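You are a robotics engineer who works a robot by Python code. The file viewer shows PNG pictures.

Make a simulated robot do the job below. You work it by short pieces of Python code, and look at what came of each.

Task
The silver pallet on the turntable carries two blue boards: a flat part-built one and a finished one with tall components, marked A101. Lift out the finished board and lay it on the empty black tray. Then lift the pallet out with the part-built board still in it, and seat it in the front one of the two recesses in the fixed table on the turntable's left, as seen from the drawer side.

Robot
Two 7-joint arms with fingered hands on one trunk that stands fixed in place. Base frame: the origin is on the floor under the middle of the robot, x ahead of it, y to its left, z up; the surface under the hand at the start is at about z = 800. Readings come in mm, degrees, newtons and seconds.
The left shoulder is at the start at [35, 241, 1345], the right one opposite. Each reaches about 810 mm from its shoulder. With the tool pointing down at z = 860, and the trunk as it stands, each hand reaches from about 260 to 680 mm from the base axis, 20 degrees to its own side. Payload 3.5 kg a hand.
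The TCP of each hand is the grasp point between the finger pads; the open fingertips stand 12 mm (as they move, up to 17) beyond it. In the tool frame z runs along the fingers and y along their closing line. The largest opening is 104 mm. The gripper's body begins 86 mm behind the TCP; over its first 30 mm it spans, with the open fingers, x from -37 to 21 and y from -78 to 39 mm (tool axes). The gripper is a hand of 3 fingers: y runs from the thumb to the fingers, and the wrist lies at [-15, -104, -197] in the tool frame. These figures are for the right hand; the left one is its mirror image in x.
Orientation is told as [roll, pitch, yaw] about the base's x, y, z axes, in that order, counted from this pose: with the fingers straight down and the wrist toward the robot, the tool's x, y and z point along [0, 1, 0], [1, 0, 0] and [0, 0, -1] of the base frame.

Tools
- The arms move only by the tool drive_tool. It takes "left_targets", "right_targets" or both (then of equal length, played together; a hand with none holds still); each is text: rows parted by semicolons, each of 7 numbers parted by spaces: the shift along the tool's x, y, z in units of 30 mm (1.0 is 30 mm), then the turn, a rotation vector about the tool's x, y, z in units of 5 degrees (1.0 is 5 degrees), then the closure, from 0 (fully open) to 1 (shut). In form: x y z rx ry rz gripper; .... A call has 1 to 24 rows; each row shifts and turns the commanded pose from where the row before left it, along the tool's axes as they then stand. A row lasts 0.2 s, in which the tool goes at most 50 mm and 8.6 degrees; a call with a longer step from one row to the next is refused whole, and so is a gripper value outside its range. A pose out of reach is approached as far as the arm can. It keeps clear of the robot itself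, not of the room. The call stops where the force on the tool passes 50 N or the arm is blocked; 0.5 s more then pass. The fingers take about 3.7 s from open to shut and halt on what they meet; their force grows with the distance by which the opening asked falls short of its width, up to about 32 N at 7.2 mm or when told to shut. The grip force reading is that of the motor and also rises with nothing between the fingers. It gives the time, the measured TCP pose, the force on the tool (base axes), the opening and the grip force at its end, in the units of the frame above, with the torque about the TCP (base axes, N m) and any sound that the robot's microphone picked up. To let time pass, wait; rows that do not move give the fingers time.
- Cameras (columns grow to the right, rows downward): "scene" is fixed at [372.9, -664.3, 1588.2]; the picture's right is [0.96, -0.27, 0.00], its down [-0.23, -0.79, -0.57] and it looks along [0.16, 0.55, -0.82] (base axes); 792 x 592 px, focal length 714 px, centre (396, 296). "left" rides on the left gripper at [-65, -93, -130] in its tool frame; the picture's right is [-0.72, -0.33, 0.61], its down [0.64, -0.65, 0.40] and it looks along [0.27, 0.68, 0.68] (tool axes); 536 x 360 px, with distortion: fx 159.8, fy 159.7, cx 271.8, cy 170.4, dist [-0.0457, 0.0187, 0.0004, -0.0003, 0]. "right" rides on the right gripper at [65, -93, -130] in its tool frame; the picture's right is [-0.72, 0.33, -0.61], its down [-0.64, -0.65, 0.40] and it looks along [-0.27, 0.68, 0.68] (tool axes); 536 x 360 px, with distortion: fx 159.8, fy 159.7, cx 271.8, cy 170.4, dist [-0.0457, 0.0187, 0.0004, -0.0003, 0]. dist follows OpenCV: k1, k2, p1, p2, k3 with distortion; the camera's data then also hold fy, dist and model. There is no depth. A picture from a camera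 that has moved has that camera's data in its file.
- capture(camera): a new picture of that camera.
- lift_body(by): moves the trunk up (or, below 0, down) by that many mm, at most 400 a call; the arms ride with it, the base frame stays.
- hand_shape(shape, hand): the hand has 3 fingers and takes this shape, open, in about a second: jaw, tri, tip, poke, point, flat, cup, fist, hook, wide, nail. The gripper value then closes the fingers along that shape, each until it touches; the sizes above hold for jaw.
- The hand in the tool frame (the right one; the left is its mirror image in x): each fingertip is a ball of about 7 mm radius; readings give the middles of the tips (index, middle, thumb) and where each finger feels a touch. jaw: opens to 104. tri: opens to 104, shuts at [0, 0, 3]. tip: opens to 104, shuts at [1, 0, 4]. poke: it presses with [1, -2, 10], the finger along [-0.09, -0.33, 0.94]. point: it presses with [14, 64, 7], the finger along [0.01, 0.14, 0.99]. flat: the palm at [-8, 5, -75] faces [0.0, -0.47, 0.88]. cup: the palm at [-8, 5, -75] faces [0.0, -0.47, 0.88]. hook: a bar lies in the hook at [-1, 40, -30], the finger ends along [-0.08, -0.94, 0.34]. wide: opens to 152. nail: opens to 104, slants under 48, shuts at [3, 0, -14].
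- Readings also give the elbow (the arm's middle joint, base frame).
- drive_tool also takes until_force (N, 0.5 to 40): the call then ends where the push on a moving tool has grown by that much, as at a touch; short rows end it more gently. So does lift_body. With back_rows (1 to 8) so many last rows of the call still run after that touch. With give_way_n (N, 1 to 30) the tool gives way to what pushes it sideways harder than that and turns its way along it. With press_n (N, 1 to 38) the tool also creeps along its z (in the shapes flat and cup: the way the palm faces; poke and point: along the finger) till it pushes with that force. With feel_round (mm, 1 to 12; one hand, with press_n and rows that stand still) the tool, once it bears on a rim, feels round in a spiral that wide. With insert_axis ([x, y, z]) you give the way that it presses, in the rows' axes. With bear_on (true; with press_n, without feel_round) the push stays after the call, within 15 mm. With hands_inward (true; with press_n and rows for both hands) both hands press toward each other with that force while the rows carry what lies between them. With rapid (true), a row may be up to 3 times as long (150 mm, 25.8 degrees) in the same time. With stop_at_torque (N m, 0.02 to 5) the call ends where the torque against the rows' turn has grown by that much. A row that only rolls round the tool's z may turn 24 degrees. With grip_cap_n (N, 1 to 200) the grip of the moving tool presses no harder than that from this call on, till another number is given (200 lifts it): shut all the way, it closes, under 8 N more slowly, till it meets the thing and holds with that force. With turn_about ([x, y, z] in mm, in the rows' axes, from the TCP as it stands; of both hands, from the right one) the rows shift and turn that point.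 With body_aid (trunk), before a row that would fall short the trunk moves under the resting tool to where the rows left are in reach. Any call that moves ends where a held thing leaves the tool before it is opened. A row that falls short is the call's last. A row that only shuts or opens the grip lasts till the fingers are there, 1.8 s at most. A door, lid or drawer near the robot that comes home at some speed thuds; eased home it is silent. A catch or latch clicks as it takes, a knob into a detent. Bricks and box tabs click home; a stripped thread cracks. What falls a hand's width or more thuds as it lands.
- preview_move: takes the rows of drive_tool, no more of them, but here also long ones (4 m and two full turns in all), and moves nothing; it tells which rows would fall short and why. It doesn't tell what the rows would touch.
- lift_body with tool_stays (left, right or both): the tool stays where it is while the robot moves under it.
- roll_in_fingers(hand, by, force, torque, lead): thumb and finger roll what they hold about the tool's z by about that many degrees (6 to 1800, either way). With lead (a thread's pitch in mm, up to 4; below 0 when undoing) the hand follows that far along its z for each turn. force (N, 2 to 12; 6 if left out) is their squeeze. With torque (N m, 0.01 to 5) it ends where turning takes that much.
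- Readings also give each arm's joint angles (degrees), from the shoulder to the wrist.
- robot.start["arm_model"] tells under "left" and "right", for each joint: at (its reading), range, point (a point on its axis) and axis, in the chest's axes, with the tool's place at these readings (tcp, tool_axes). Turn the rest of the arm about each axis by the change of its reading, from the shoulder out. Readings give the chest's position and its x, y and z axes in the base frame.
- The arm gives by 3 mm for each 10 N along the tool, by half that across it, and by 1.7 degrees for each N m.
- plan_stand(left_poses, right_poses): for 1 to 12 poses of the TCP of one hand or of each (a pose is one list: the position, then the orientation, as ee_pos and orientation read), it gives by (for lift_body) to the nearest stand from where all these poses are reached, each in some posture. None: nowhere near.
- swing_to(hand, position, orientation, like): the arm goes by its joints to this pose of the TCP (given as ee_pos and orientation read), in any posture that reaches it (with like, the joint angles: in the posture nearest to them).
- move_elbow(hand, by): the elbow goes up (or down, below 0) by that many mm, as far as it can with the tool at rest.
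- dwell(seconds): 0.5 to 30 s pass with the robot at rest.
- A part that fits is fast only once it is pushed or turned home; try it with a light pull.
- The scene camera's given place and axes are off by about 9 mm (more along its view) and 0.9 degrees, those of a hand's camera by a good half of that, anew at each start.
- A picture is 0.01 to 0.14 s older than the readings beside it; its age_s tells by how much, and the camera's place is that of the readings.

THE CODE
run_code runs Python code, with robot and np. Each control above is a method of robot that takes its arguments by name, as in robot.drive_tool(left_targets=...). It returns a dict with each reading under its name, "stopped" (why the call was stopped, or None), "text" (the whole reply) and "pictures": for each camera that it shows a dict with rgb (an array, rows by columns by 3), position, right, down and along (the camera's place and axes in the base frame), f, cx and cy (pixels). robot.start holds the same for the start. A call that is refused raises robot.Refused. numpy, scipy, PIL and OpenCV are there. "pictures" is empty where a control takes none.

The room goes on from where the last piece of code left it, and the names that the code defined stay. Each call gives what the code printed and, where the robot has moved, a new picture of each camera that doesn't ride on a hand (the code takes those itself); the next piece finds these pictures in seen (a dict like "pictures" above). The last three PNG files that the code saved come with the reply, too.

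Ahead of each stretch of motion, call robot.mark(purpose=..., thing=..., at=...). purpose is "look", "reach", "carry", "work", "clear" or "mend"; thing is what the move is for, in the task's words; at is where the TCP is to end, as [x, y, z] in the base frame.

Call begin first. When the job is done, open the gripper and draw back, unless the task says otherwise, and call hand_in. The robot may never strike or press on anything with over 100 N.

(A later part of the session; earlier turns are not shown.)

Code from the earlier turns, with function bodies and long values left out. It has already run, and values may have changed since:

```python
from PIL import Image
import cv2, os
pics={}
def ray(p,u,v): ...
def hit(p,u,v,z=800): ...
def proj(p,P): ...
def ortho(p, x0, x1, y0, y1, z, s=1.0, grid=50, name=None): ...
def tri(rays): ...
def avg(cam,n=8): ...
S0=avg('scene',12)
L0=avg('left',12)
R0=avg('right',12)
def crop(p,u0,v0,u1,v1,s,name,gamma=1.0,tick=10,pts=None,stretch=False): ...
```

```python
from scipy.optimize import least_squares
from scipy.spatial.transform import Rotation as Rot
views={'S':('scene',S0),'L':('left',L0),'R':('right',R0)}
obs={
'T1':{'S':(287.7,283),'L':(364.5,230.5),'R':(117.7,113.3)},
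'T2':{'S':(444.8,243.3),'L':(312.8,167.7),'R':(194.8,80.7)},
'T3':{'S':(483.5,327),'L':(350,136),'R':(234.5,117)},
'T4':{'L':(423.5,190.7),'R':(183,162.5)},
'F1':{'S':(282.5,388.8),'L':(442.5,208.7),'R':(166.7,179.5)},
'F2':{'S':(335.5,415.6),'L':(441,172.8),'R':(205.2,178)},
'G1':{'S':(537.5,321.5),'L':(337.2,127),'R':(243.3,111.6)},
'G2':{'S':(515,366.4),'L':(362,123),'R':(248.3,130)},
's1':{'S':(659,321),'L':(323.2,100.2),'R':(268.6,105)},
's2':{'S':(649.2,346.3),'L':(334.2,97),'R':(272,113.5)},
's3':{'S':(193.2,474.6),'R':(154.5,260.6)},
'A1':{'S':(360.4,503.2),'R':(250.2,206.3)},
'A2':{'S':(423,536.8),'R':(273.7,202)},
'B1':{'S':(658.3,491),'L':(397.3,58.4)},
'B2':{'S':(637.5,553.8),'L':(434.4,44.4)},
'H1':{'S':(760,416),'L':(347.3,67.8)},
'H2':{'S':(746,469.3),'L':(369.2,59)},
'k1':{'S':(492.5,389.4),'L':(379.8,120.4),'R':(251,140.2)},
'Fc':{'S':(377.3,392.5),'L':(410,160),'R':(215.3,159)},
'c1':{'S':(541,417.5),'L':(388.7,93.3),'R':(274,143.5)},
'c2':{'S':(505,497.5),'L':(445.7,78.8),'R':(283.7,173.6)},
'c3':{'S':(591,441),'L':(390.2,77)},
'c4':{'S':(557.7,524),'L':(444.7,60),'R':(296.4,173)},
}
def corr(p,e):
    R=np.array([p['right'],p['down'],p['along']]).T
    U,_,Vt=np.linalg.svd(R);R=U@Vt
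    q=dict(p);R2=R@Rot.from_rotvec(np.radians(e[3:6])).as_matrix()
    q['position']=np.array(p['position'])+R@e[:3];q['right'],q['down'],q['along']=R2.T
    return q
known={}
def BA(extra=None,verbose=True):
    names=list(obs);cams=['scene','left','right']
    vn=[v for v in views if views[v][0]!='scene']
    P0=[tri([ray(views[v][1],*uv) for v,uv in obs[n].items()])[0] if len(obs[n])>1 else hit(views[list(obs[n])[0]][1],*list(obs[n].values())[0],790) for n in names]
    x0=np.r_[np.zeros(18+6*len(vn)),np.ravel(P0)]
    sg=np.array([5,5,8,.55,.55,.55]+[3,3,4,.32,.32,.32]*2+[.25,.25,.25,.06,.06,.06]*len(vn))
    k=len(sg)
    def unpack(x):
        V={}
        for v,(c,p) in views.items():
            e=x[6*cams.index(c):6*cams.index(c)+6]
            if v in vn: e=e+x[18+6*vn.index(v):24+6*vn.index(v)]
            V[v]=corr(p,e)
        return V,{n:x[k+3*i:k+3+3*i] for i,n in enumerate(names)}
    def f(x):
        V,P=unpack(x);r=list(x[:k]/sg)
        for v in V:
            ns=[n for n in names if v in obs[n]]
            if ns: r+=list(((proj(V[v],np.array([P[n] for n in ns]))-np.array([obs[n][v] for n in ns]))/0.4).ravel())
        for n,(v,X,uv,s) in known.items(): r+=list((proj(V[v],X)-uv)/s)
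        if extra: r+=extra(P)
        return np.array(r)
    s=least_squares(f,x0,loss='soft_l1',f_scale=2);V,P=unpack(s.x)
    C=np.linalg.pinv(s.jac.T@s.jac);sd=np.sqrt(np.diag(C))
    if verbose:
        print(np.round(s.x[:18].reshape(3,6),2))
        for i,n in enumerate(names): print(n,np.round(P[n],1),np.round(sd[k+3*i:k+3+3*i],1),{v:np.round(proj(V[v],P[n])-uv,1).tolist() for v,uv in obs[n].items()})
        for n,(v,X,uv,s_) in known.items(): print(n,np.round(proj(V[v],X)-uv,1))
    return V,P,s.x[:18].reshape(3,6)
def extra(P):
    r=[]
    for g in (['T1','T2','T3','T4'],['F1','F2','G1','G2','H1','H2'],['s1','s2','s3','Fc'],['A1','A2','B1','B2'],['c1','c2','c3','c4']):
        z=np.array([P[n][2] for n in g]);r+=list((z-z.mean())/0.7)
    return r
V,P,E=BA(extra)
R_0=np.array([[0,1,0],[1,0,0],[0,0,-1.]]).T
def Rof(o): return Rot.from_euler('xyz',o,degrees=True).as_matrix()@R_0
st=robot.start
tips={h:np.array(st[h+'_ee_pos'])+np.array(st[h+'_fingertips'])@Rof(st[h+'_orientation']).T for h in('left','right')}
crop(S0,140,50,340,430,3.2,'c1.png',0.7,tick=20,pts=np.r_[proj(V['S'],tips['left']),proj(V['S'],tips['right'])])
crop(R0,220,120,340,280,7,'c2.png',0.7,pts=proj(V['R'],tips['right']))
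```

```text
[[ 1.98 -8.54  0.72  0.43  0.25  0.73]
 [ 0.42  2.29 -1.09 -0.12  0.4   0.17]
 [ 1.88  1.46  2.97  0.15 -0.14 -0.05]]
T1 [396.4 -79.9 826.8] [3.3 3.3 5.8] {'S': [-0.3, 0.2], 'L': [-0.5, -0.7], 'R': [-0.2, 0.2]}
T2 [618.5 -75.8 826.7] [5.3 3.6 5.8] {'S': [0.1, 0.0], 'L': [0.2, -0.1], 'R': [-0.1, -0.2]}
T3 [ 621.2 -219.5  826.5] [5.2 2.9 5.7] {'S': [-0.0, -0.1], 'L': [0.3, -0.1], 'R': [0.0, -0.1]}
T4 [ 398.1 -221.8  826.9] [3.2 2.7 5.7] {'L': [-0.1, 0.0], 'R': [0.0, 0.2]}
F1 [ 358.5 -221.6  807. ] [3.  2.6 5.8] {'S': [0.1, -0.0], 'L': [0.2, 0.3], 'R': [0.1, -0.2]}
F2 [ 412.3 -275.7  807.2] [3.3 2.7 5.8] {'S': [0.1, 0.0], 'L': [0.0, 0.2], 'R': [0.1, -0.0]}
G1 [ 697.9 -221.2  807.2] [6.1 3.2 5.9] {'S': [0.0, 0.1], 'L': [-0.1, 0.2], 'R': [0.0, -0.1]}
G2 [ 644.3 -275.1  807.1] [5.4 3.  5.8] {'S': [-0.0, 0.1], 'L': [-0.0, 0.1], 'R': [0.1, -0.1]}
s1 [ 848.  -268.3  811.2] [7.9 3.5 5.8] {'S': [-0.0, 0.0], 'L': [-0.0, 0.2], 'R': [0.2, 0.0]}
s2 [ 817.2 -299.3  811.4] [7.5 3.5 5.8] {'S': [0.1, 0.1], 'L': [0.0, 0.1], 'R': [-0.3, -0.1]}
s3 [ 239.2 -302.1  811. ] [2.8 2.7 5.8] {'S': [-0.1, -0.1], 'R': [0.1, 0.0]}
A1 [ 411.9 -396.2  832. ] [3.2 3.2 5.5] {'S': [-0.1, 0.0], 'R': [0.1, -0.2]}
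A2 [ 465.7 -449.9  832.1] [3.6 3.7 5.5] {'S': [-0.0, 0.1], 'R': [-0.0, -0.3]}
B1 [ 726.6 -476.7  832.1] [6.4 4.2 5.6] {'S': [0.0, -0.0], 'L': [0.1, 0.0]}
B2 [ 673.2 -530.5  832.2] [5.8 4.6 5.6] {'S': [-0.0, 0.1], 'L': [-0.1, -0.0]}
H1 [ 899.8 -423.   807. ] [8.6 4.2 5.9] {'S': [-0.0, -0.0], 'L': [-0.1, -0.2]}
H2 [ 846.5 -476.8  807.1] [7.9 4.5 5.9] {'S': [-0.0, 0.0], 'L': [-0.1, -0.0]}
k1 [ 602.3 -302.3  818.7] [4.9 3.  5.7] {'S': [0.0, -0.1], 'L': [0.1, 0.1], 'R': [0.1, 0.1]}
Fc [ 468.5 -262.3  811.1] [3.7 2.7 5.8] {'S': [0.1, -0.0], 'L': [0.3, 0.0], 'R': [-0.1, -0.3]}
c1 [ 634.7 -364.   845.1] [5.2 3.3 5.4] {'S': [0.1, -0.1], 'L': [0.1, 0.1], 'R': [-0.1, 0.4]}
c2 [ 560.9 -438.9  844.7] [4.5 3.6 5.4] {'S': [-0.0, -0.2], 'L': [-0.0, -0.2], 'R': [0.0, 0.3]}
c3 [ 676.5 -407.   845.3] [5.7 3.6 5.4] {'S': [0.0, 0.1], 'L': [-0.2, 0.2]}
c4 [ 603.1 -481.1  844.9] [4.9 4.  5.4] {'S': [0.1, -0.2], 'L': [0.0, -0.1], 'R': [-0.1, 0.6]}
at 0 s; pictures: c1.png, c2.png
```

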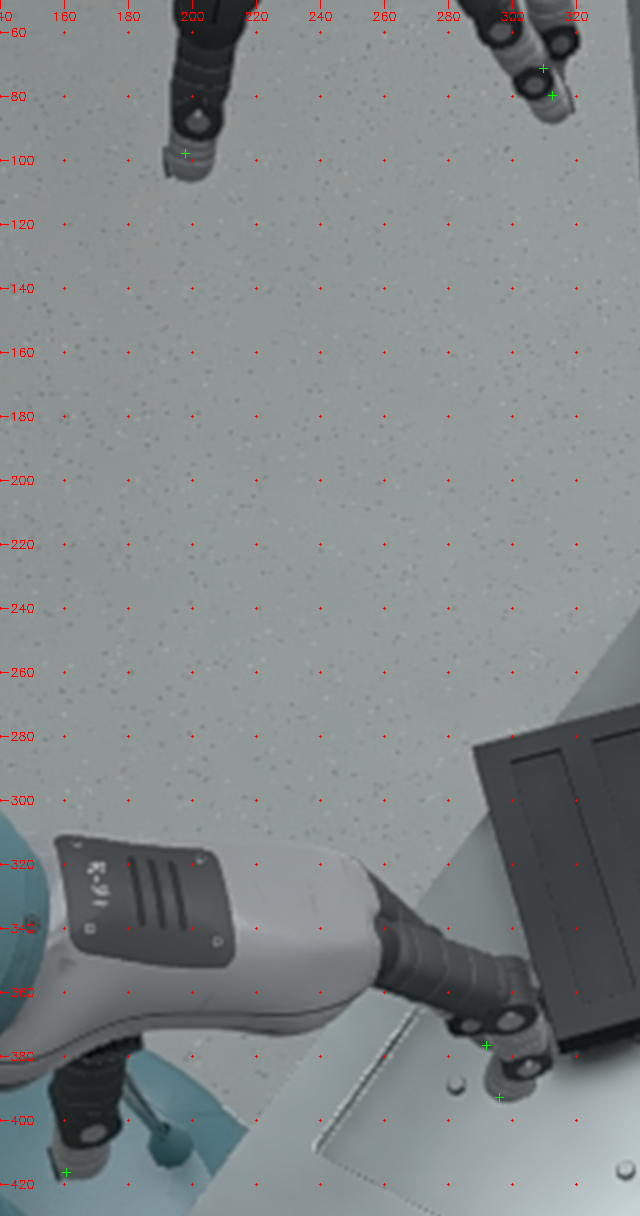

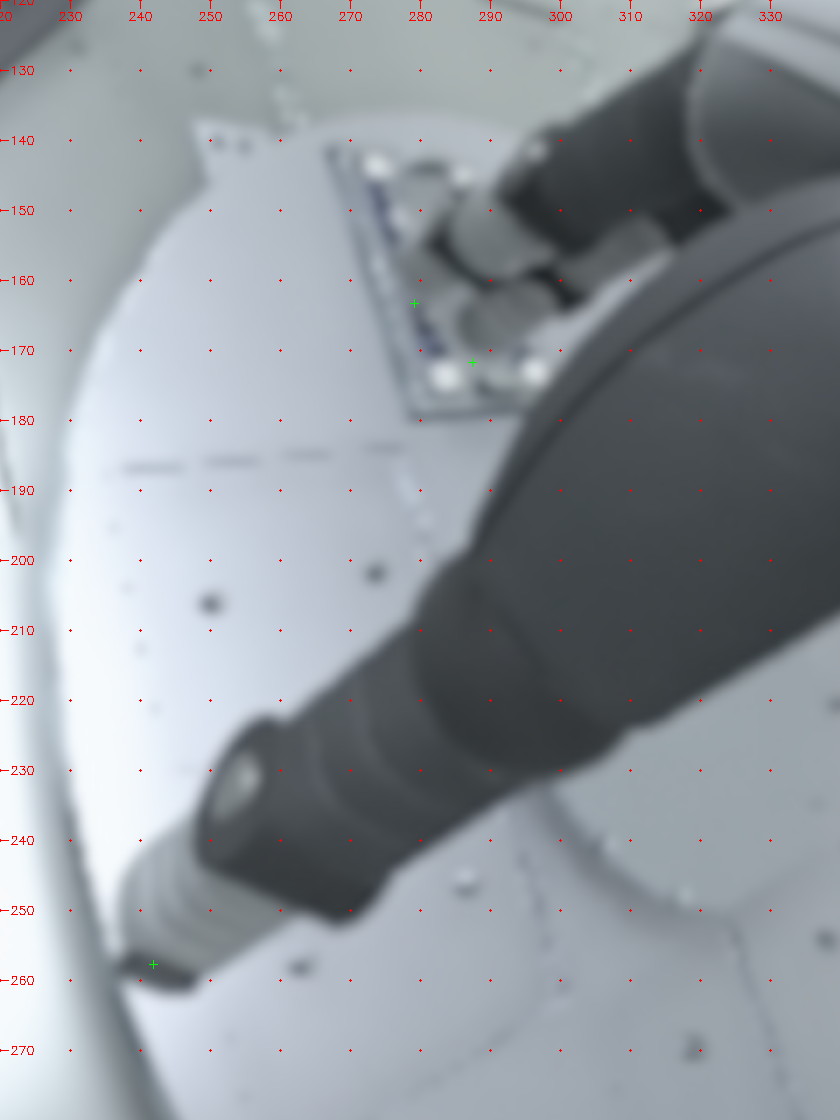

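```python
def ortho2(p,c,ang,a0,a1,b0,b1,z,s,name=None,gamma=1,tick=10,stretch=False):
    # a along direction ang (up in the picture), b to the right of it
    ea=np.array([np.cos(np.radians(ang)),np.sin(np.radians(ang)),0]);eb=np.array([ea[1],-ea[0],0])
    A,B=np.meshgrid(np.arange(a1,a0,-1/s),np.arange(b0,b1,1/s),indexing='ij')
    X=np.array([c[0],c[1],z])+A[...,None]*ea+B[...,None]*eb
    uv=proj(p,X).astype(np.float32)
    o=cv2.remap(p.get('rgbf',p['rgb']).astype(np.float32),uv[...,0],uv[...,1],cv2.INTER_LANCZOS4)
    if stretch:
        lo,hi=np.percentile(o,0.5),np.percentile(o,99.5);o=(o-lo)/(hi-lo)*255
    o=(255*(np.clip(o,0,255)/255)**gamma).astype(np.uint8).copy()
    for a in range(int(np.ceil(a0/tick)*tick),int(a1),tick):
        r=int((a1-a)*s);cv2.putText(o,str(a),(2,r+4),0,0.4,(255,0,0),1)
        for b in range(int(np.ceil(b0/tick)*tick),int(b1),tick): cv2.circle(o,(int((b-b0)*s),r),1,(255,0,0),-1)
    for b in range(int(np.ceil(b0/tick)*tick),int(b1),tick): cv2.putText(o,str(b),(int((b-b0)*s)-10,12),0,0.4,(255,0,0),1)
    if name: Image.fromarray(o).save(name)
    return o
pc=(P['c1']+P['c2']+P['c3']+P['c4'])/4
ortho2(V['S'],pc,45.2,-80,80,-60,60,845,7,'c1.png',0.7)
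ortho2(V['L'],pc,45.2,-80,80,-60,60,845,7,'c2.png',0.9)
for poses in ([[606,-393,850,0,0,0]],[[606,-393,850,0,0,-45]],[[606,-393,850,0,0,45]],[[619,-423,860,0,0,45],[671,-248,835,0,0,45]],[[619,-423,860,0,0,-45],[671,-248,835,0,0,-45]],[[490,-150,835,0,0,45]],[[490,-150,835,0,0,0]],[[490,-150,835,0,0,90]]):
    r=robot.plan_stand(right_poses=poses);print(poses,r['text'])
```

```text
[[606, -393, 850, 0, 0, 0]] by: -200.0
[[606, -393, 850, 0, 0, -45]] by: -200.0
[[606, -393, 850, 0, 0, 45]] by: -400.0
[[619, -423, 860, 0, 0, 45], [671, -248, 835, 0, 0, 45]] by: -400.0
[[619, -423, 860, 0, 0, -45], [671, -248, 835, 0, 0, -45]] by: -300.0
[[490, -150, 835, 0, 0, 45]] by: -100.0
[[490, -150, 835, 0, 0, 0]] by: -100.0
[[490, -150, 835, 0, 0, 90]] by: -200.0
at 0 s; pictures: scene, c1.png, c2.png
```

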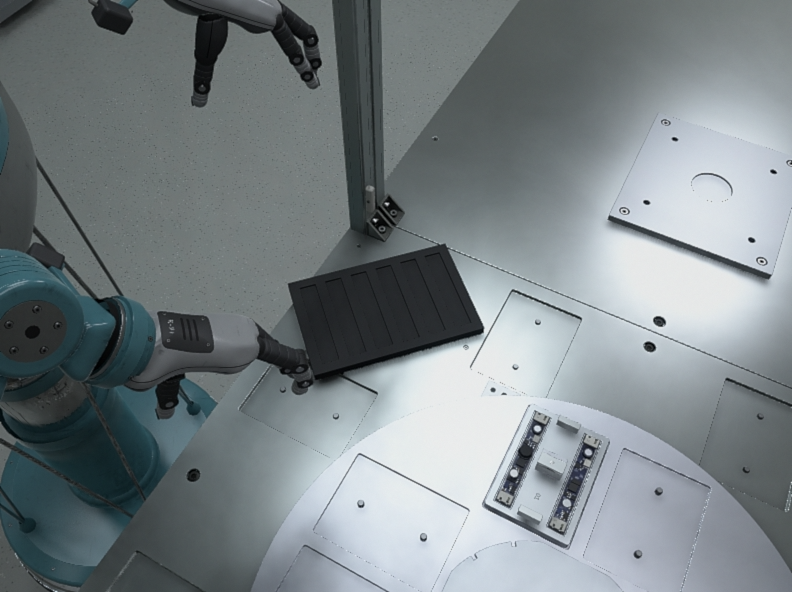

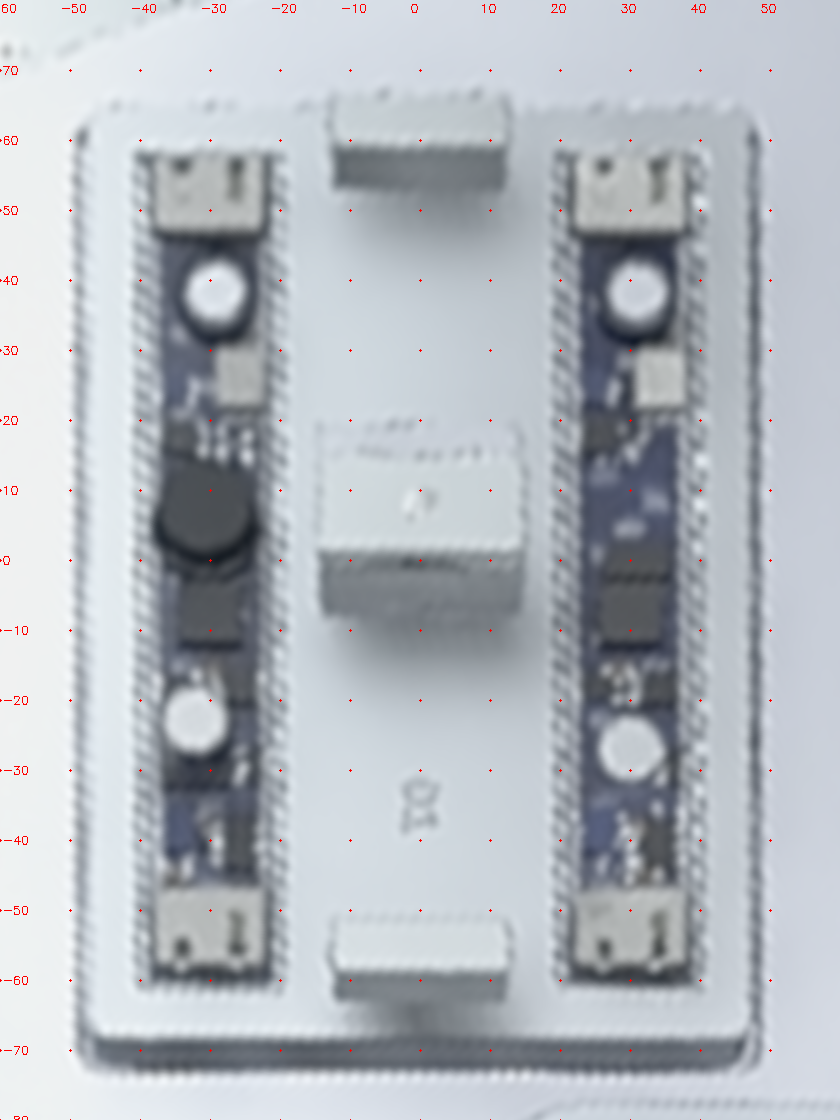

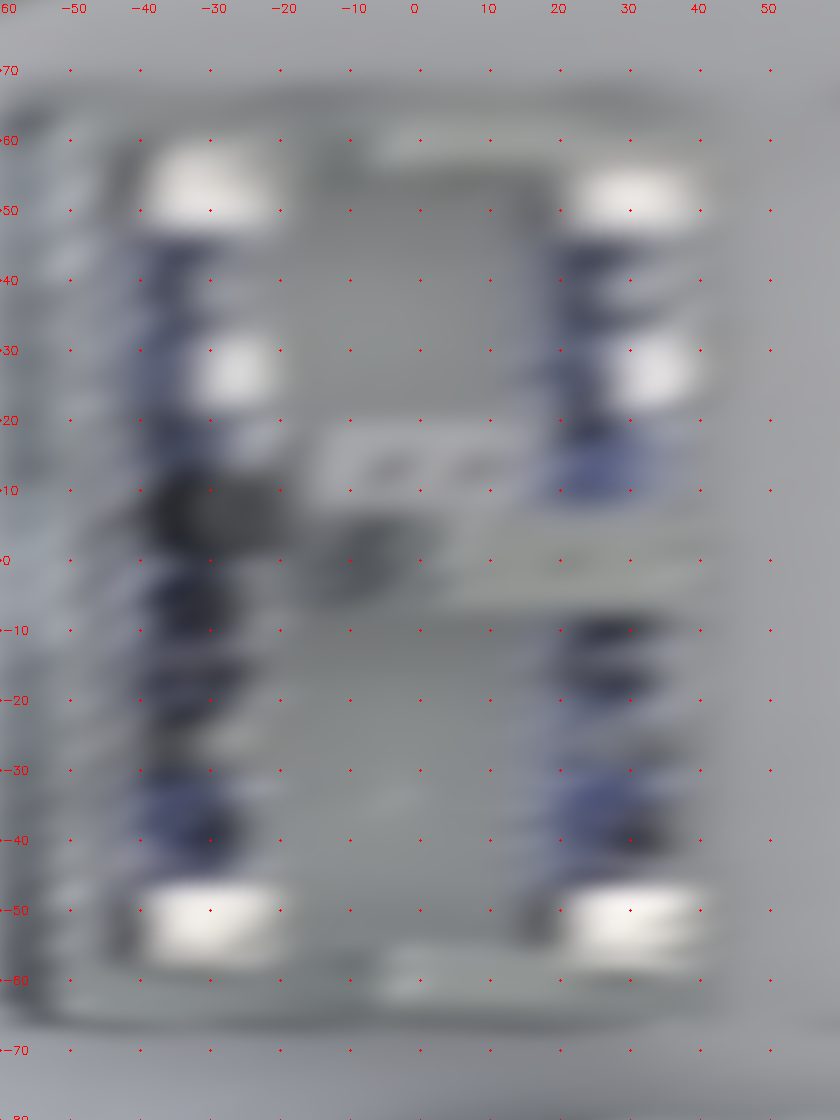

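```python
AM=robot.start['arm_model']
def fk(h,q):
    m=AM[h];R=np.eye(3);t=np.zeros(3);pts=[]
    for i in range(7):
        p=np.array(m['point'][i]);a=np.array(m['axis'][i]);a=a/np.linalg.norm(a)
        pts.append(R@p+t)
        Ri=Rot.from_rotvec(a*np.radians(q[i]-m['at'][i])).as_matrix()
        t=R@(p-Ri@p)+t;R=R@Ri
    return R@np.array(m['tcp'])+t,R@np.array(m['tool_axes']).T,np.array(pts)
def ik(h,pos,Rt,cp,cR,q0):
    lo,hi=np.array(AM[h]['range']).T
    def f(q):
        p,R,_=fk(h,q)
        return np.r_[cR@p+cp-pos,200*Rot.from_matrix((cR@R).T@Rt).as_rotvec(),0.01*(q-q0)]
    s=least_squares(f,np.clip(q0,lo+.1,hi-.1),bounds=(lo,hi))
    return s.x,np.linalg.norm(s.fun[:6]),fk(h,s.x)[2]@cR.T+cp
for uv in [(350,229),(365,234),(384,241),(402,216)]: print(uv,hit(V['S'],*uv,811).round())
# farthest x reached for each trunk height
for y,z in [(-241,860),(-241,760)]:
    out=[]
    for x in range(560,900,15):
        r=robot.plan_stand(right_poses=[[x,y,z,0,0,0]]);out.append((x,r.get('by')))
    print(z,out)
print(robot.preview_move(right_targets="-1.8 9.7 5.9 0 0 0 0.6")['text'])
print(np.linalg.norm(np.diff(fk('right',[0,0,0,2,0,0,0])[2][[1,5]],axis=0)), fk('right',[0,0,0,2,0,0,0])[2].round())
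```

```text
(350, 229) [502.   0. 811.]
(365, 234) [520. -15. 811.]
(384, 241) [543. -35. 811.]
(402, 216) [581.   2. 811.]
860 [(560, -100.0), (575, -100.0), (590, -100.0), (605, -200.0), (620, -200.0), (635, -200.0), (650, -200.0), (665, -300.0), (680, -300.0), (695, -300.0), (710, -400.0), (725, -400.0), (740, -400.0), (755, -400.0), (770, -400.0), (785, -400.0), (800, -400.0), (815, None), (830, None), (845, None), (860, None), (875, None), (890, None)]
760 [(560, -200.0), (575, -200.0), (590, -200.0), (605, -200.0), (620, -200.0), (635, -300.0), (650, -300.0), (665, -300.0), (680, -300.0), (695, -400.0), (710, -400.0), (725, -400.0), (740, -400.0), (755, -400.0), (770, -400.0), (785, -400.0), (800, -400.0), (815, -400.0), (830, None), (845, None), (860, None), (875, None), (890, None)]
every row is in reach
right fingertips at the last pose, as now bent (base frame): [[665.0, -387.0, 848.0], [666.0, -404.0, 847.0], [548.0, -393.0, 849.0]]
581.0773222845387 [[  20. -174.    0.]
 [  20. -240.    0.]
 [  20. -240.  -91.]
 [  49. -241. -302.]
 [  23. -240. -392.]
 [  30. -241. -581.]
 [  32. -241. -636.]]
at 0 s; pictures: scene
```

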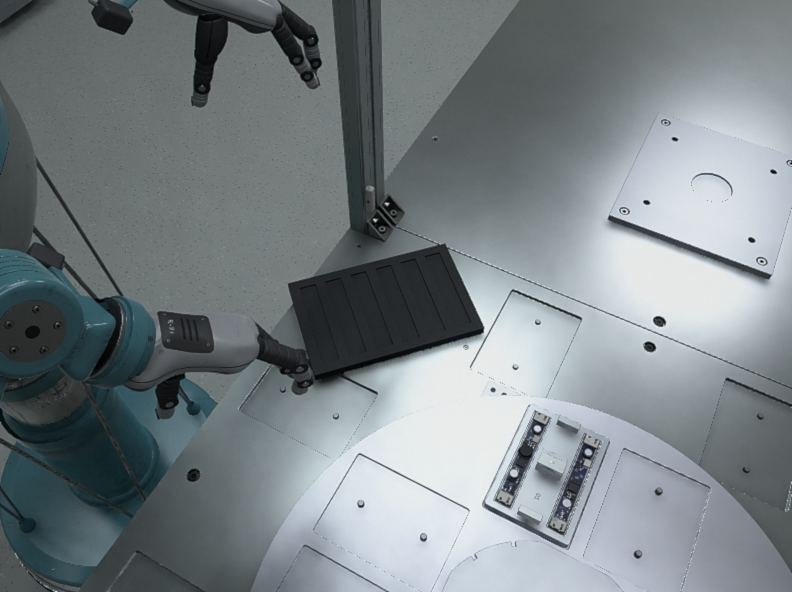

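```python
last=dict(robot.start)
def upd(r,show=True):
    global last
    last={**last,**{k:v for k,v in r.items() if k!='pictures'}}
    if show: print(r['text'])
    return r
def pose(h='right'): return np.array(last[h+'_ee_pos'],float),Rof(last[h+'_orientation'])
def rows_from(poses,grips,start):
    p,R=start;out=[]
    for (p2,R2),g in zip(poses,grips):
        d=R.T@(p2-p)/30;w=np.degrees(Rot.from_matrix(R.T@R2).as_rotvec())/5
        out.append(' '.join('%.4f'%v for v in [*d,*w,g]));p,R=p2,R2
    return '; '.join(out)
def ease(n):
    t=np.arange(1,n+1)/n
    return 0.6*(t*t*(3-2*t))+0.4*t
def path(h,ctrl,ori,n,g0,g1=None,start=None,s=None,rot=(0,1)):
    # Bezier from the present pose through control points
    from math import comb
    p0,R0_=start or pose(h);C=[p0]+[np.array(c,float) for c in ctrl];m=len(C)-1
    w=Rot.from_matrix(R0_.T@Rof(ori)).as_rotvec() if ori is not None else np.zeros(3)
    tt=np.linspace(0,1,400);B=sum(comb(m,i)*((1-tt)**(m-i)*tt**i)[:,None]*C[i] for i in range(m+1))
    Ls=np.r_[0,np.cumsum(np.linalg.norm(np.diff(B,axis=0),axis=1))]+1e-9*np.arange(400)
    s=ease(n) if s is None else s
    poses=[(np.array([np.interp(x*Ls[-1],Ls,B[:,k]) for k in range(3)]),R0_@Rot.from_rotvec(w*np.clip((x-rot[0])/(rot[1]-rot[0]),0,1)).as_matrix()) for x in s]
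    g=np.linspace(g0,g0 if g1 is None else g1,n+1)[1:]
    return rows_from(poses,g,(p0,R0_))
ea=np.array([np.cos(np.radians(45.2)),np.sin(np.radians(45.2)),0]);eb=np.array([ea[1],-ea[0],0])
coil=pc+6*ea-30.2*eb;print(coil)
robot.mark(purpose='reach',thing='finished board A101',at=[float(coil[0]),float(coil[1]),855])
upd(robot.hand_shape(shape='tip',hand='right'))
rr=path('right',[[480,-375,1010],[590,-396,925]],[0,0,0],12,0,0.68)
lr=path('left',[[400,170,1070]],[0,0,0],12,0)
print(robot.preview_move(right_targets=rr,left_targets=lr)['text'])
```

```text
[ 601.5873638  -397.19017955  845.03526239]
clock: 0.9
left_ee_pos: [408.4, -44.2, 1119.1]
left_orientation: [0.0, 0.0, -0.1]
left_contact_force: [0.3, -0.4, -0.9]
left_wrist_torque: [0.01, 0.04, -0.04]
left_grip_width: 103.8
left_grasp_force: 0.0
left_shape: jaw
left_fingertips: [[-5.7, 58.5, 2.2], [11.3, 59.1, 4.5], [-0.1, -59.2, 2.0]]
left_joint angles: [61.0, 1.7, -67.6, 109.6, 22.7, -114.9, 76.0]
left_elbow: [299.8, 224.9, 1198.5]
right_ee_pos: [315.9, -339.2, 1028.4]
right_orientation: [0.1, 0.1, 0.1]
right_contact_force: [-0.6, -0.5, 0.4]
right_wrist_torque: [0.05, -0.02, 0.01]
right_grip_width: 103.1
right_grasp_force: 0.0
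right_shape: tip
right_fingertips: [[1.4, 57.7, 2.9], [-9.2, -3.5, -42.2], [0.2, -58.9, 2.0]]
right_joint angles: [-28.8, 53.3, 15.6, 142.7, 34.4, -71.4, 34.7]
right_elbow: [-31.3, -488.9, 1182.9]
trunk travel left (down, up): [-440.0, 314.0]
chest position: [16.2, -0.0, 1346.2]
chest axes: [[0.9991, 0.0, -0.043], [0.0, 1.0, 0.0], [0.043, 0.0, 0.9991]]
every row is in reach
left fingertips at the last pose, as now bent (base frame): [[456.0, 163.0, 1066.0], [457.0, 180.0, 1065.0], [339.0, 169.0, 1067.0]]
right fingertips at the last pose, as now bent (base frame): [[648.0, -395.0, 922.0], [586.0, -405.0, 967.0], [531.0, -396.0, 923.0]]
at 1 s; pictures: scene
```

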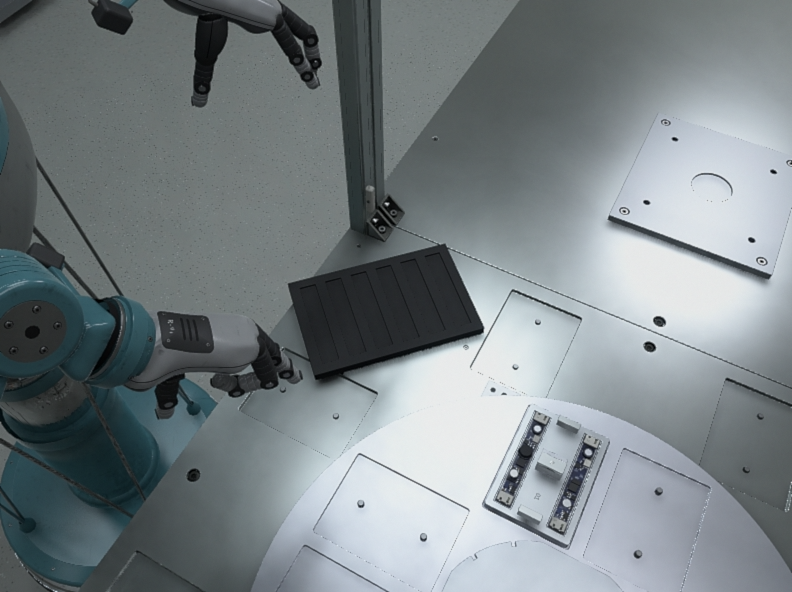

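```python
R0b=avg('right',8);S0b=avg('scene',8);st0b=dict(last)
rr=path('right',[[440,-365,1010],[535,-385,935]],[0,0,0],12,0,0.62)
lr=path('left',[[400,170,1070]],[0,0,0],12,0)
r=upd(robot.drive_tool(right_targets=rr,left_targets=lr))
R1=avg('right',8);S1=avg('scene',8);L1=avg('left',6);st1=dict(last)
crop(R1,120,60,400,320,4,'c1.png',1.0,tick=20)
Image.fromarray(L1['rgb']).save('c2.png')
```

```text
clock: 3.8
left_ee_pos: [399.4, 168.4, 1068.9]
left_orientation: [0.0, 0.0, -0.1]
left_contact_force: [0.0, 0.1, 0.2]
left_wrist_torque: [0.01, -0.02, 0.05]
left_grip_width: 103.8
left_grasp_force: 0.0
left_shape: jaw
left_fingertips: [[-5.7, 58.5, 2.2], [11.3, 59.1, 4.5], [-0.1, -59.2, 2.0]]
left_joint angles: [59.8, 49.6, -72.4, 135.1, 33.1, -91.3, 77.4]
left_elbow: [219.3, 453.3, 1235.1]
right_ee_pos: [535.4, -386.1, 934.5]
right_orientation: [0.1, 0.1, 0.1]
right_contact_force: [-0.6, 0.3, 0.8]
right_wrist_torque: [0.01, -0.02, 0.03]
right_grip_width: 38.7
right_grasp_force: 0.1
right_shape: tip
right_fingertips: [[-1.0, 26.3, 4.3], [-8.8, -4.3, -46.0], [0.2, -27.1, 2.7]]
right_joint angles: [25.3, 39.9, -19.8, 81.5, 36.9, -57.0, 11.0]
right_elbow: [151.1, -425.4, 1137.7]
left joints allow a turn about the tool's z of: [240.0, -90.0]
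right joints allow a turn about the tool's z of: [120.0, -70.0]
trunk travel left (down, up): [-440.0, 314.0]
chest position: [16.2, -0.0, 1346.4]
chest axes: [[0.9991, 0.0, -0.0429], [0.0, 1.0, 0.0], [0.0429, 0.0, 0.9991]]
at 4 s; pictures: scene, c1.png, c2.png
```

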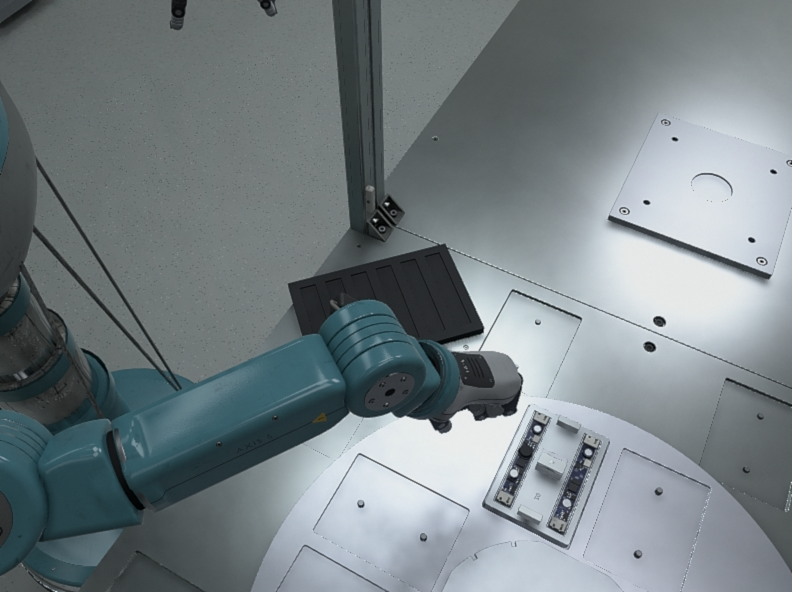

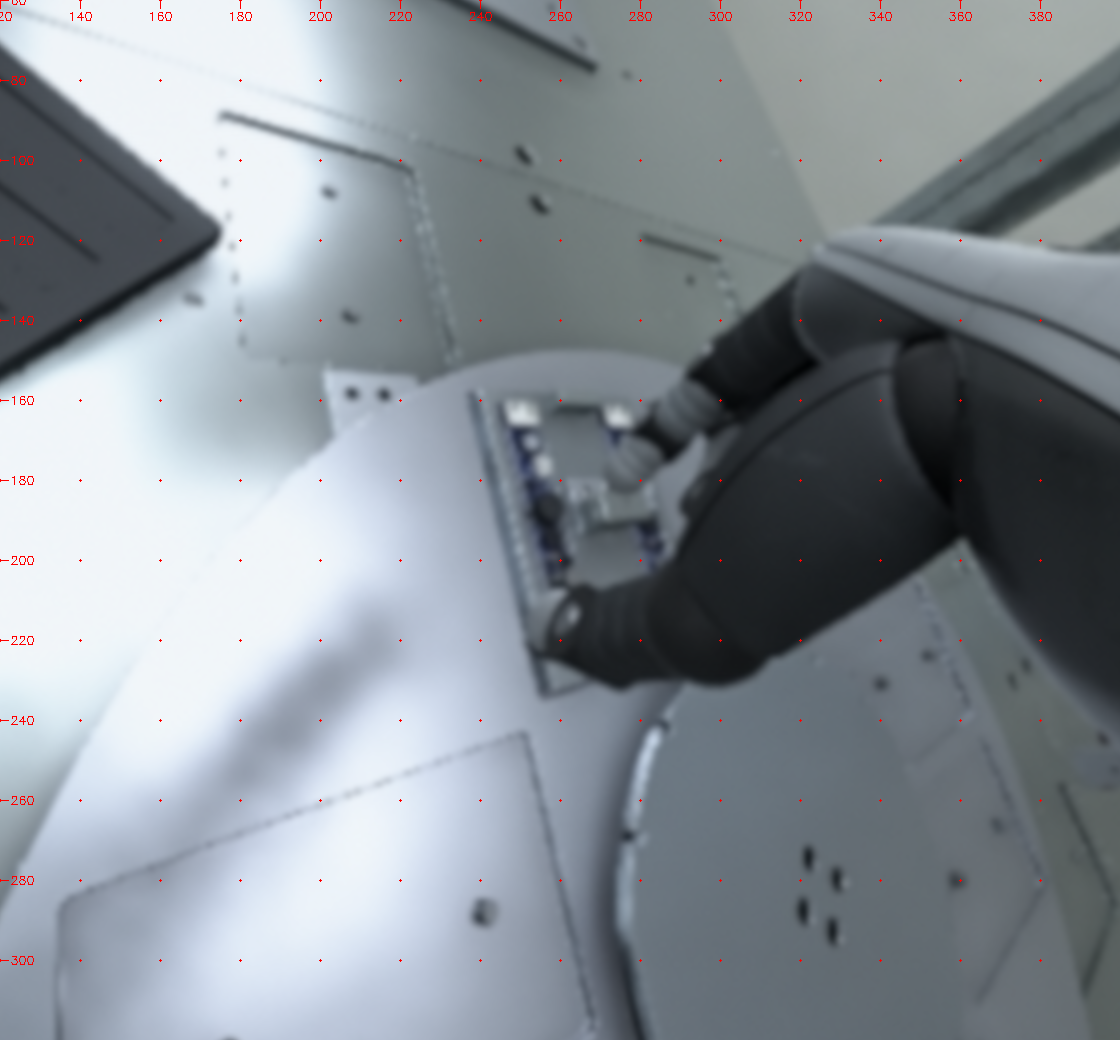

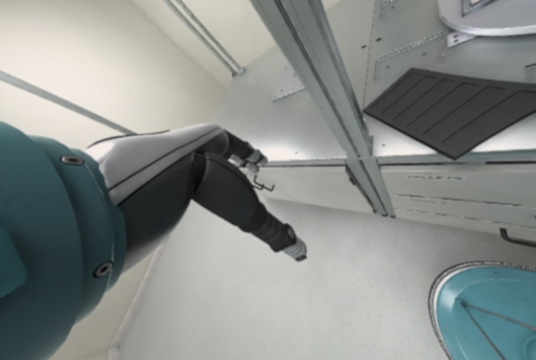

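```python
def patches(p,items,name,half=10,s=11,gamma=1.0,cols=5):
    tiles=[]
    for n,(u,v) in items.items():
        if not(0<u<p['rgb'].shape[1] and 0<v<p['rgb'].shape[0]): continue
        u0,v0=int(round(u))-half,int(round(v))-half
        o=crop(p,u0,v0,u0+2*half,v0+2*half,s,None,gamma,tick=5,pts=[(u,v)],stretch=True)
        cv2.putText(o,n,(o.shape[1]-50,o.shape[0]-8),0,0.7,(255,255,0),2);tiles.append(np.pad(o,((2,2),(2,2),(0,0))))
    while len(tiles)%cols: tiles.append(np.zeros_like(tiles[0]))
    Image.fromarray(np.vstack([np.hstack(tiles[i:i+cols]) for i in range(0,len(tiles),cols)])).save(name)
q=corr(R1,E[2]);patches(R1,{n:proj(q,P[n]) for n in P},'c1.png')
q=corr(L1,E[1]);patches(L1,{n:proj(q,P[n]) for n in P},'c2.png')
patches(S0b,{n:obs[n].get('S',proj(V['S'],P[n])) for n in P},'c3.png')
```

```text
at 4 s; pictures: c1.png, c2.png, c3.png
```

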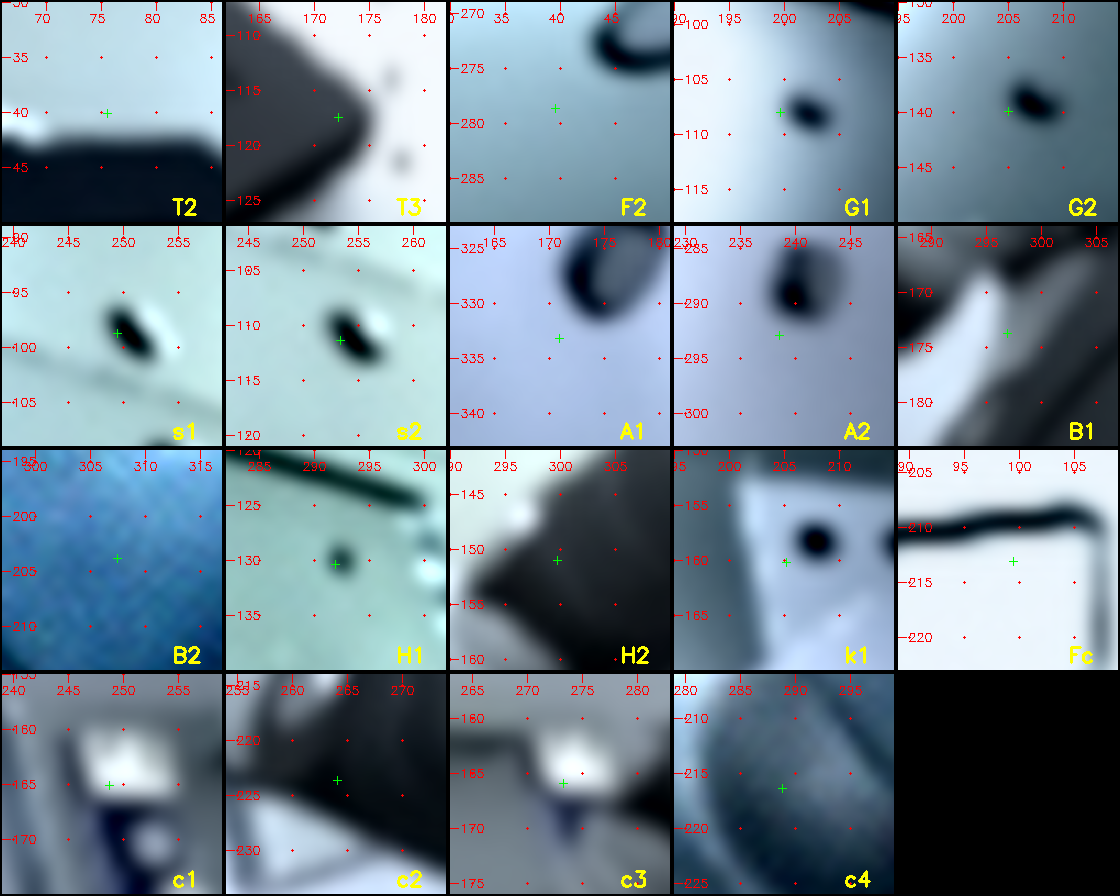

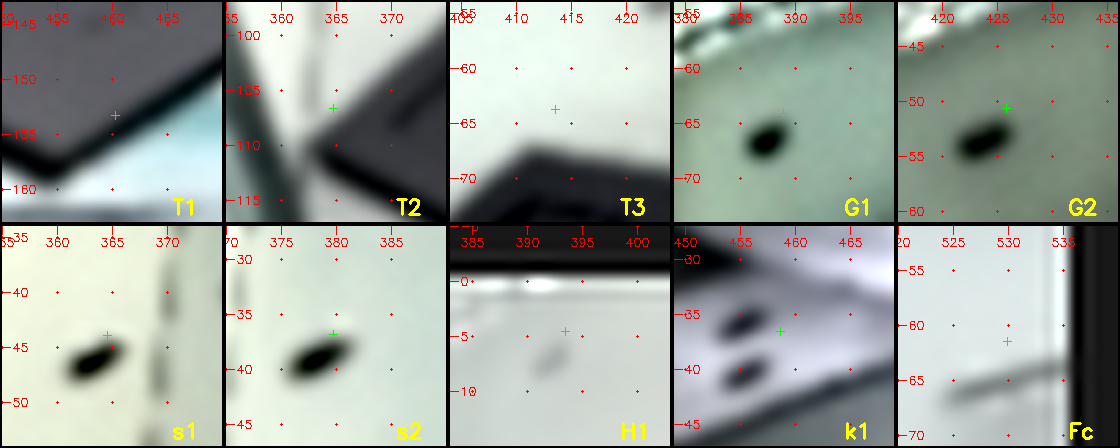

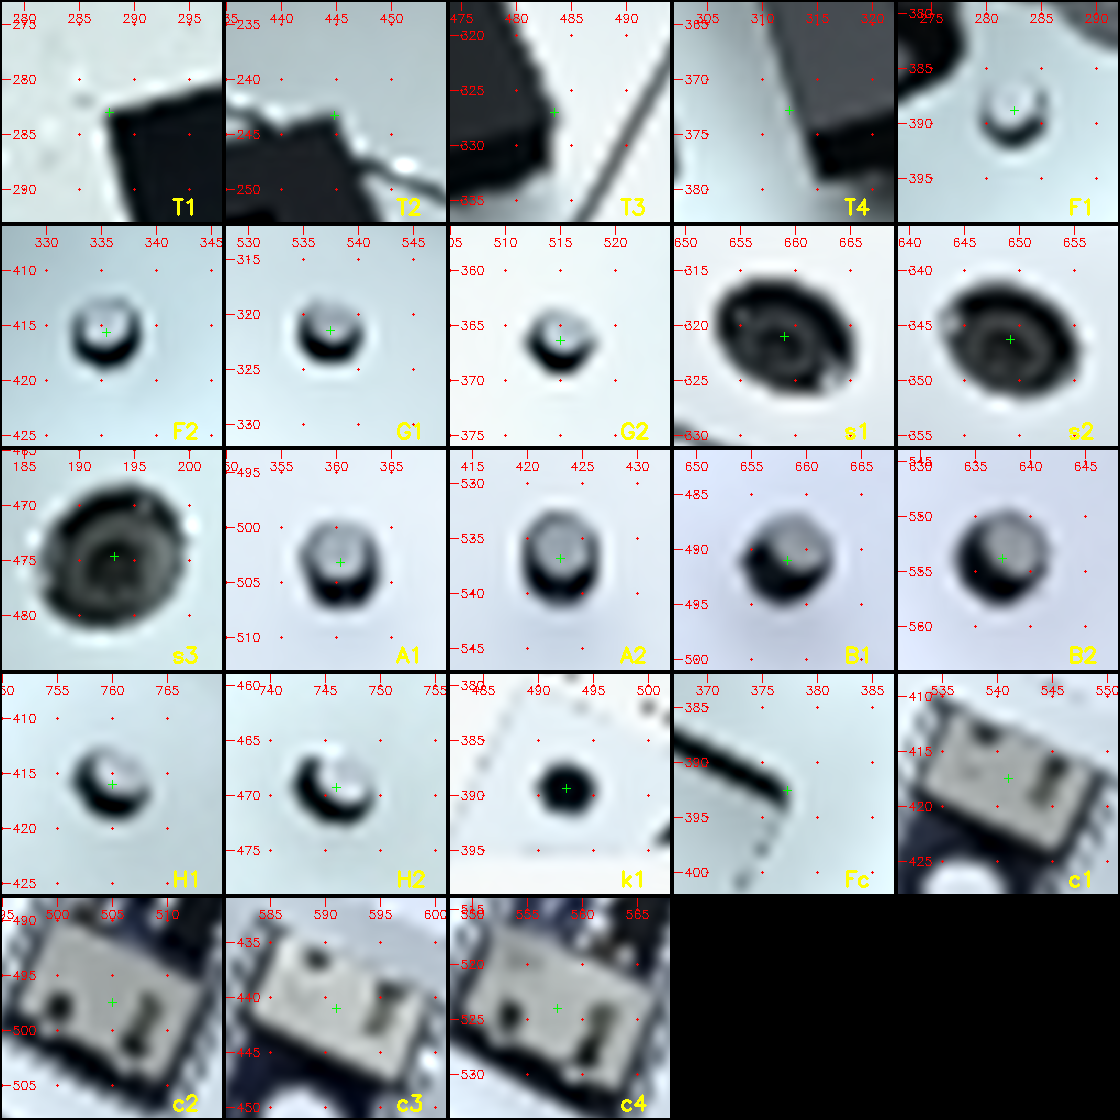

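```python
views['R1']=('right',R1);views['L1']=('left',L1)
def add(v,d):
    for n,uv in d.items(): obs.setdefault(n,{})[v]=uv
add('R1',{'T3':(175.7,116.7),'G1':(202.3,107.7),'G2':(207.5,139),'s1':(251,98.6),'s2':(255,110.8),'A1':(175.8,326.2),'A2':(241,288),'H1':(292.5,130),'k1':(207.9,158.3),'Fc':(107.3,208.7),'c1':(250.6,163),'c3':(274.5,163.7)})
add('L1',{'T1':(454.7,158),'T2':(362.3,109.8),'T3':(411.3,66.9),'G1':(387.4,66.4),'G2':(423.7,53.4),'s1':(363.3,46.2),'s2':(378.3,39),'k1':(455.5,40.4),'H1':(392.2,7)})
add('S',{'T4':(314.2,375.3)})
add('L1',{'k2':(455.3,35.9)});add('R1',{'k2':(216,158.6)});add('L',{'k2':(379.8,116.2)});add('R',{'k2':(254.8,140.8)})
V,P,E=BA(extra)
patches(R1,{n:proj(V['R1'],P[n]) for n in P},'c1.png')
patches(R0b,{n:proj(V['R'],P[n]) for n in P},'c2.png')
patches(L0,{n:proj(V['L'],P[n]) for n in P},'c3.png')
```

```text
[[ 2.290e+00 -1.192e+01 -1.395e+01  4.000e-02  7.600e-01  6.000e-01]
 [-1.670e+00  2.050e+00  1.000e-02 -1.100e-01  1.600e-01  7.000e-02]
 [ 5.900e-01  4.800e+00  6.070e+00  3.600e-01 -3.000e-02 -5.000e-02]]
T1 [402.7 -74.7 812.1] [2.9 2.6 3.1] {'S': [-0.2, 0.2], 'L': [-1.1, -0.6], 'R': [-0.5, 0.1], 'L1': [0.2, -0.4]}
T2 [632.2 -70.3 812.5] [3.1 2.7 3.1] {'S': [0.3, -0.1], 'L': [0.1, 0.2], 'R': [-0.3, -0.0], 'L1': [0.3, -0.1]}
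T3 [ 634.2 -219.   813.4] [3.1 2.7 3. ] {'S': [0.1, 0.2], 'L': [0.2, 0.2], 'R': [-0.1, -0.0], 'R1': [0.1, 0.1], 'L1': [-0.2, 0.3]}
T4 [ 405.  -223.4  812. ] [2.9 2.6 3.1] {'L': [-0.3, -0.2], 'R': [0.6, 0.7], 'S': [-0.4, -0.4]}
F1 [ 363.1 -222.   794.9] [2.9 2.6 3.1] {'S': [0.0, 0.1], 'L': [0.1, 0.3], 'R': [0.2, -0.4]}
F2 [ 418.4 -277.4  795.1] [2.9 2.6 3.1] {'S': [0.0, 0.1], 'L': [-0.0, 0.3], 'R': [0.1, -0.1]}
G1 [ 713.  -221.4  795.1] [3.2 2.7 3.1] {'S': [-0.0, 0.2], 'L': [0.0, 0.1], 'R': [0.1, -0.1], 'R1': [0.0, -0.1], 'L1': [-0.1, 0.1]}
G2 [ 657.6 -276.8  795. ] [3.1 2.7 3.1] {'S': [-0.1, 0.1], 'L': [0.0, 0.1], 'R': [0.1, -0.2], 'R1': [0.1, -0.2], 'L1': [0.1, 0.1]}
s1 [ 868.5 -269.6  799.2] [3.6 2.9 3.1] {'S': [0.0, -0.0], 'L': [0.0, 0.1], 'R': [0.3, 0.1], 'R1': [-0.2, -0.0], 'L1': [0.0, -0.2]}
s2 [ 836.6 -301.6  799.7] [3.5 2.8 3.1] {'S': [0.1, 0.0], 'L': [0.0, 0.0], 'R': [-0.1, -0.1], 'R1': [-0.3, 0.2], 'L1': [-0.0, -0.0]}
s3 [ 240.5 -304.6  799.5] [2.8 2.6 3.1] {'S': [0.1, 0.0], 'R': [-0.0, 0.0]}
A1 [ 417.1 -401.   821.4] [2.8 2.6 3. ] {'S': [-0.4, 0.2], 'R': [0.1, -0.1], 'R1': [0.0, -0.2]}
A2 [ 472.8 -456.1  821.2] [2.9 2.7 3. ] {'S': [-0.0, 0.1], 'R': [0.0, -0.2], 'R1': [-0.0, 0.0]}
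B1 [ 742.7 -484.1  821.1] [3.3 2.8 3.1] {'S': [0.0, -0.1], 'L': [0.1, -0.1]}
B2 [ 687.5 -539.4  821.1] [3.2 2.8 3. ] {'S': [-0.0, -0.0], 'L': [-0.0, -0.1]}
H1 [ 922.5 -429.3  794.9] [3.9 3.  3.1] {'S': [-0.1, 0.1], 'L': [-0.0, -0.3], 'R1': [0.0, -0.1], 'L1': [-0.2, -0.0]}
H2 [ 867.5 -484.6  794.9] [3.7 2.9 3.1] {'S': [-0.0, 0.0], 'L': [-0.2, -0.1]}
k1 [ 614.4 -304.5  806.7] [3.  2.7 3. ] {'S': [0.1, -0.1], 'L': [-0.0, 0.2], 'R': [0.1, 0.0], 'R1': [-0.0, 0.1], 'L1': [0.0, -0.1]}
Fc [ 476.5 -263.8  799.3] [2.9 2.6 3.1] {'S': [0.3, 0.0], 'L': [0.3, 0.0], 'R': [0.0, -0.4], 'R1': [-0.2, 0.1]}
c1 [ 647.5 -367.8  834.6] [3.1 2.7 3. ] {'S': [0.1, -0.2], 'L': [0.0, 0.1], 'R': [0.0, 0.2], 'R1': [-0.0, 0.3]}
c2 [ 571.1 -444.8  834.2] [3.  2.7 3. ] {'S': [0.0, -0.2], 'L': [0.1, -0.2], 'R': [0.1, 0.2]}
c3 [ 690.8 -411.9  834.9] [3.1 2.7 3. ] {'S': [0.1, -0.0], 'L': [-0.3, 0.2], 'R1': [-0.0, 0.5]}
c4 [ 614.8 -488.3  834.3] [3.  2.7 3. ] {'S': [0.1, -0.2], 'L': [0.1, -0.1], 'R': [-0.0, 0.5]}
k2 [ 625.1 -314.9  807. ] [3.2 2.7 3.1] {'L1': [-0.1, -0.0], 'R1': [0.0, -0.0], 'L': [0.2, 0.2], 'R': [0.1, -0.1]}
at 4 s; pictures: c1.png, c2.png, c3.png
```

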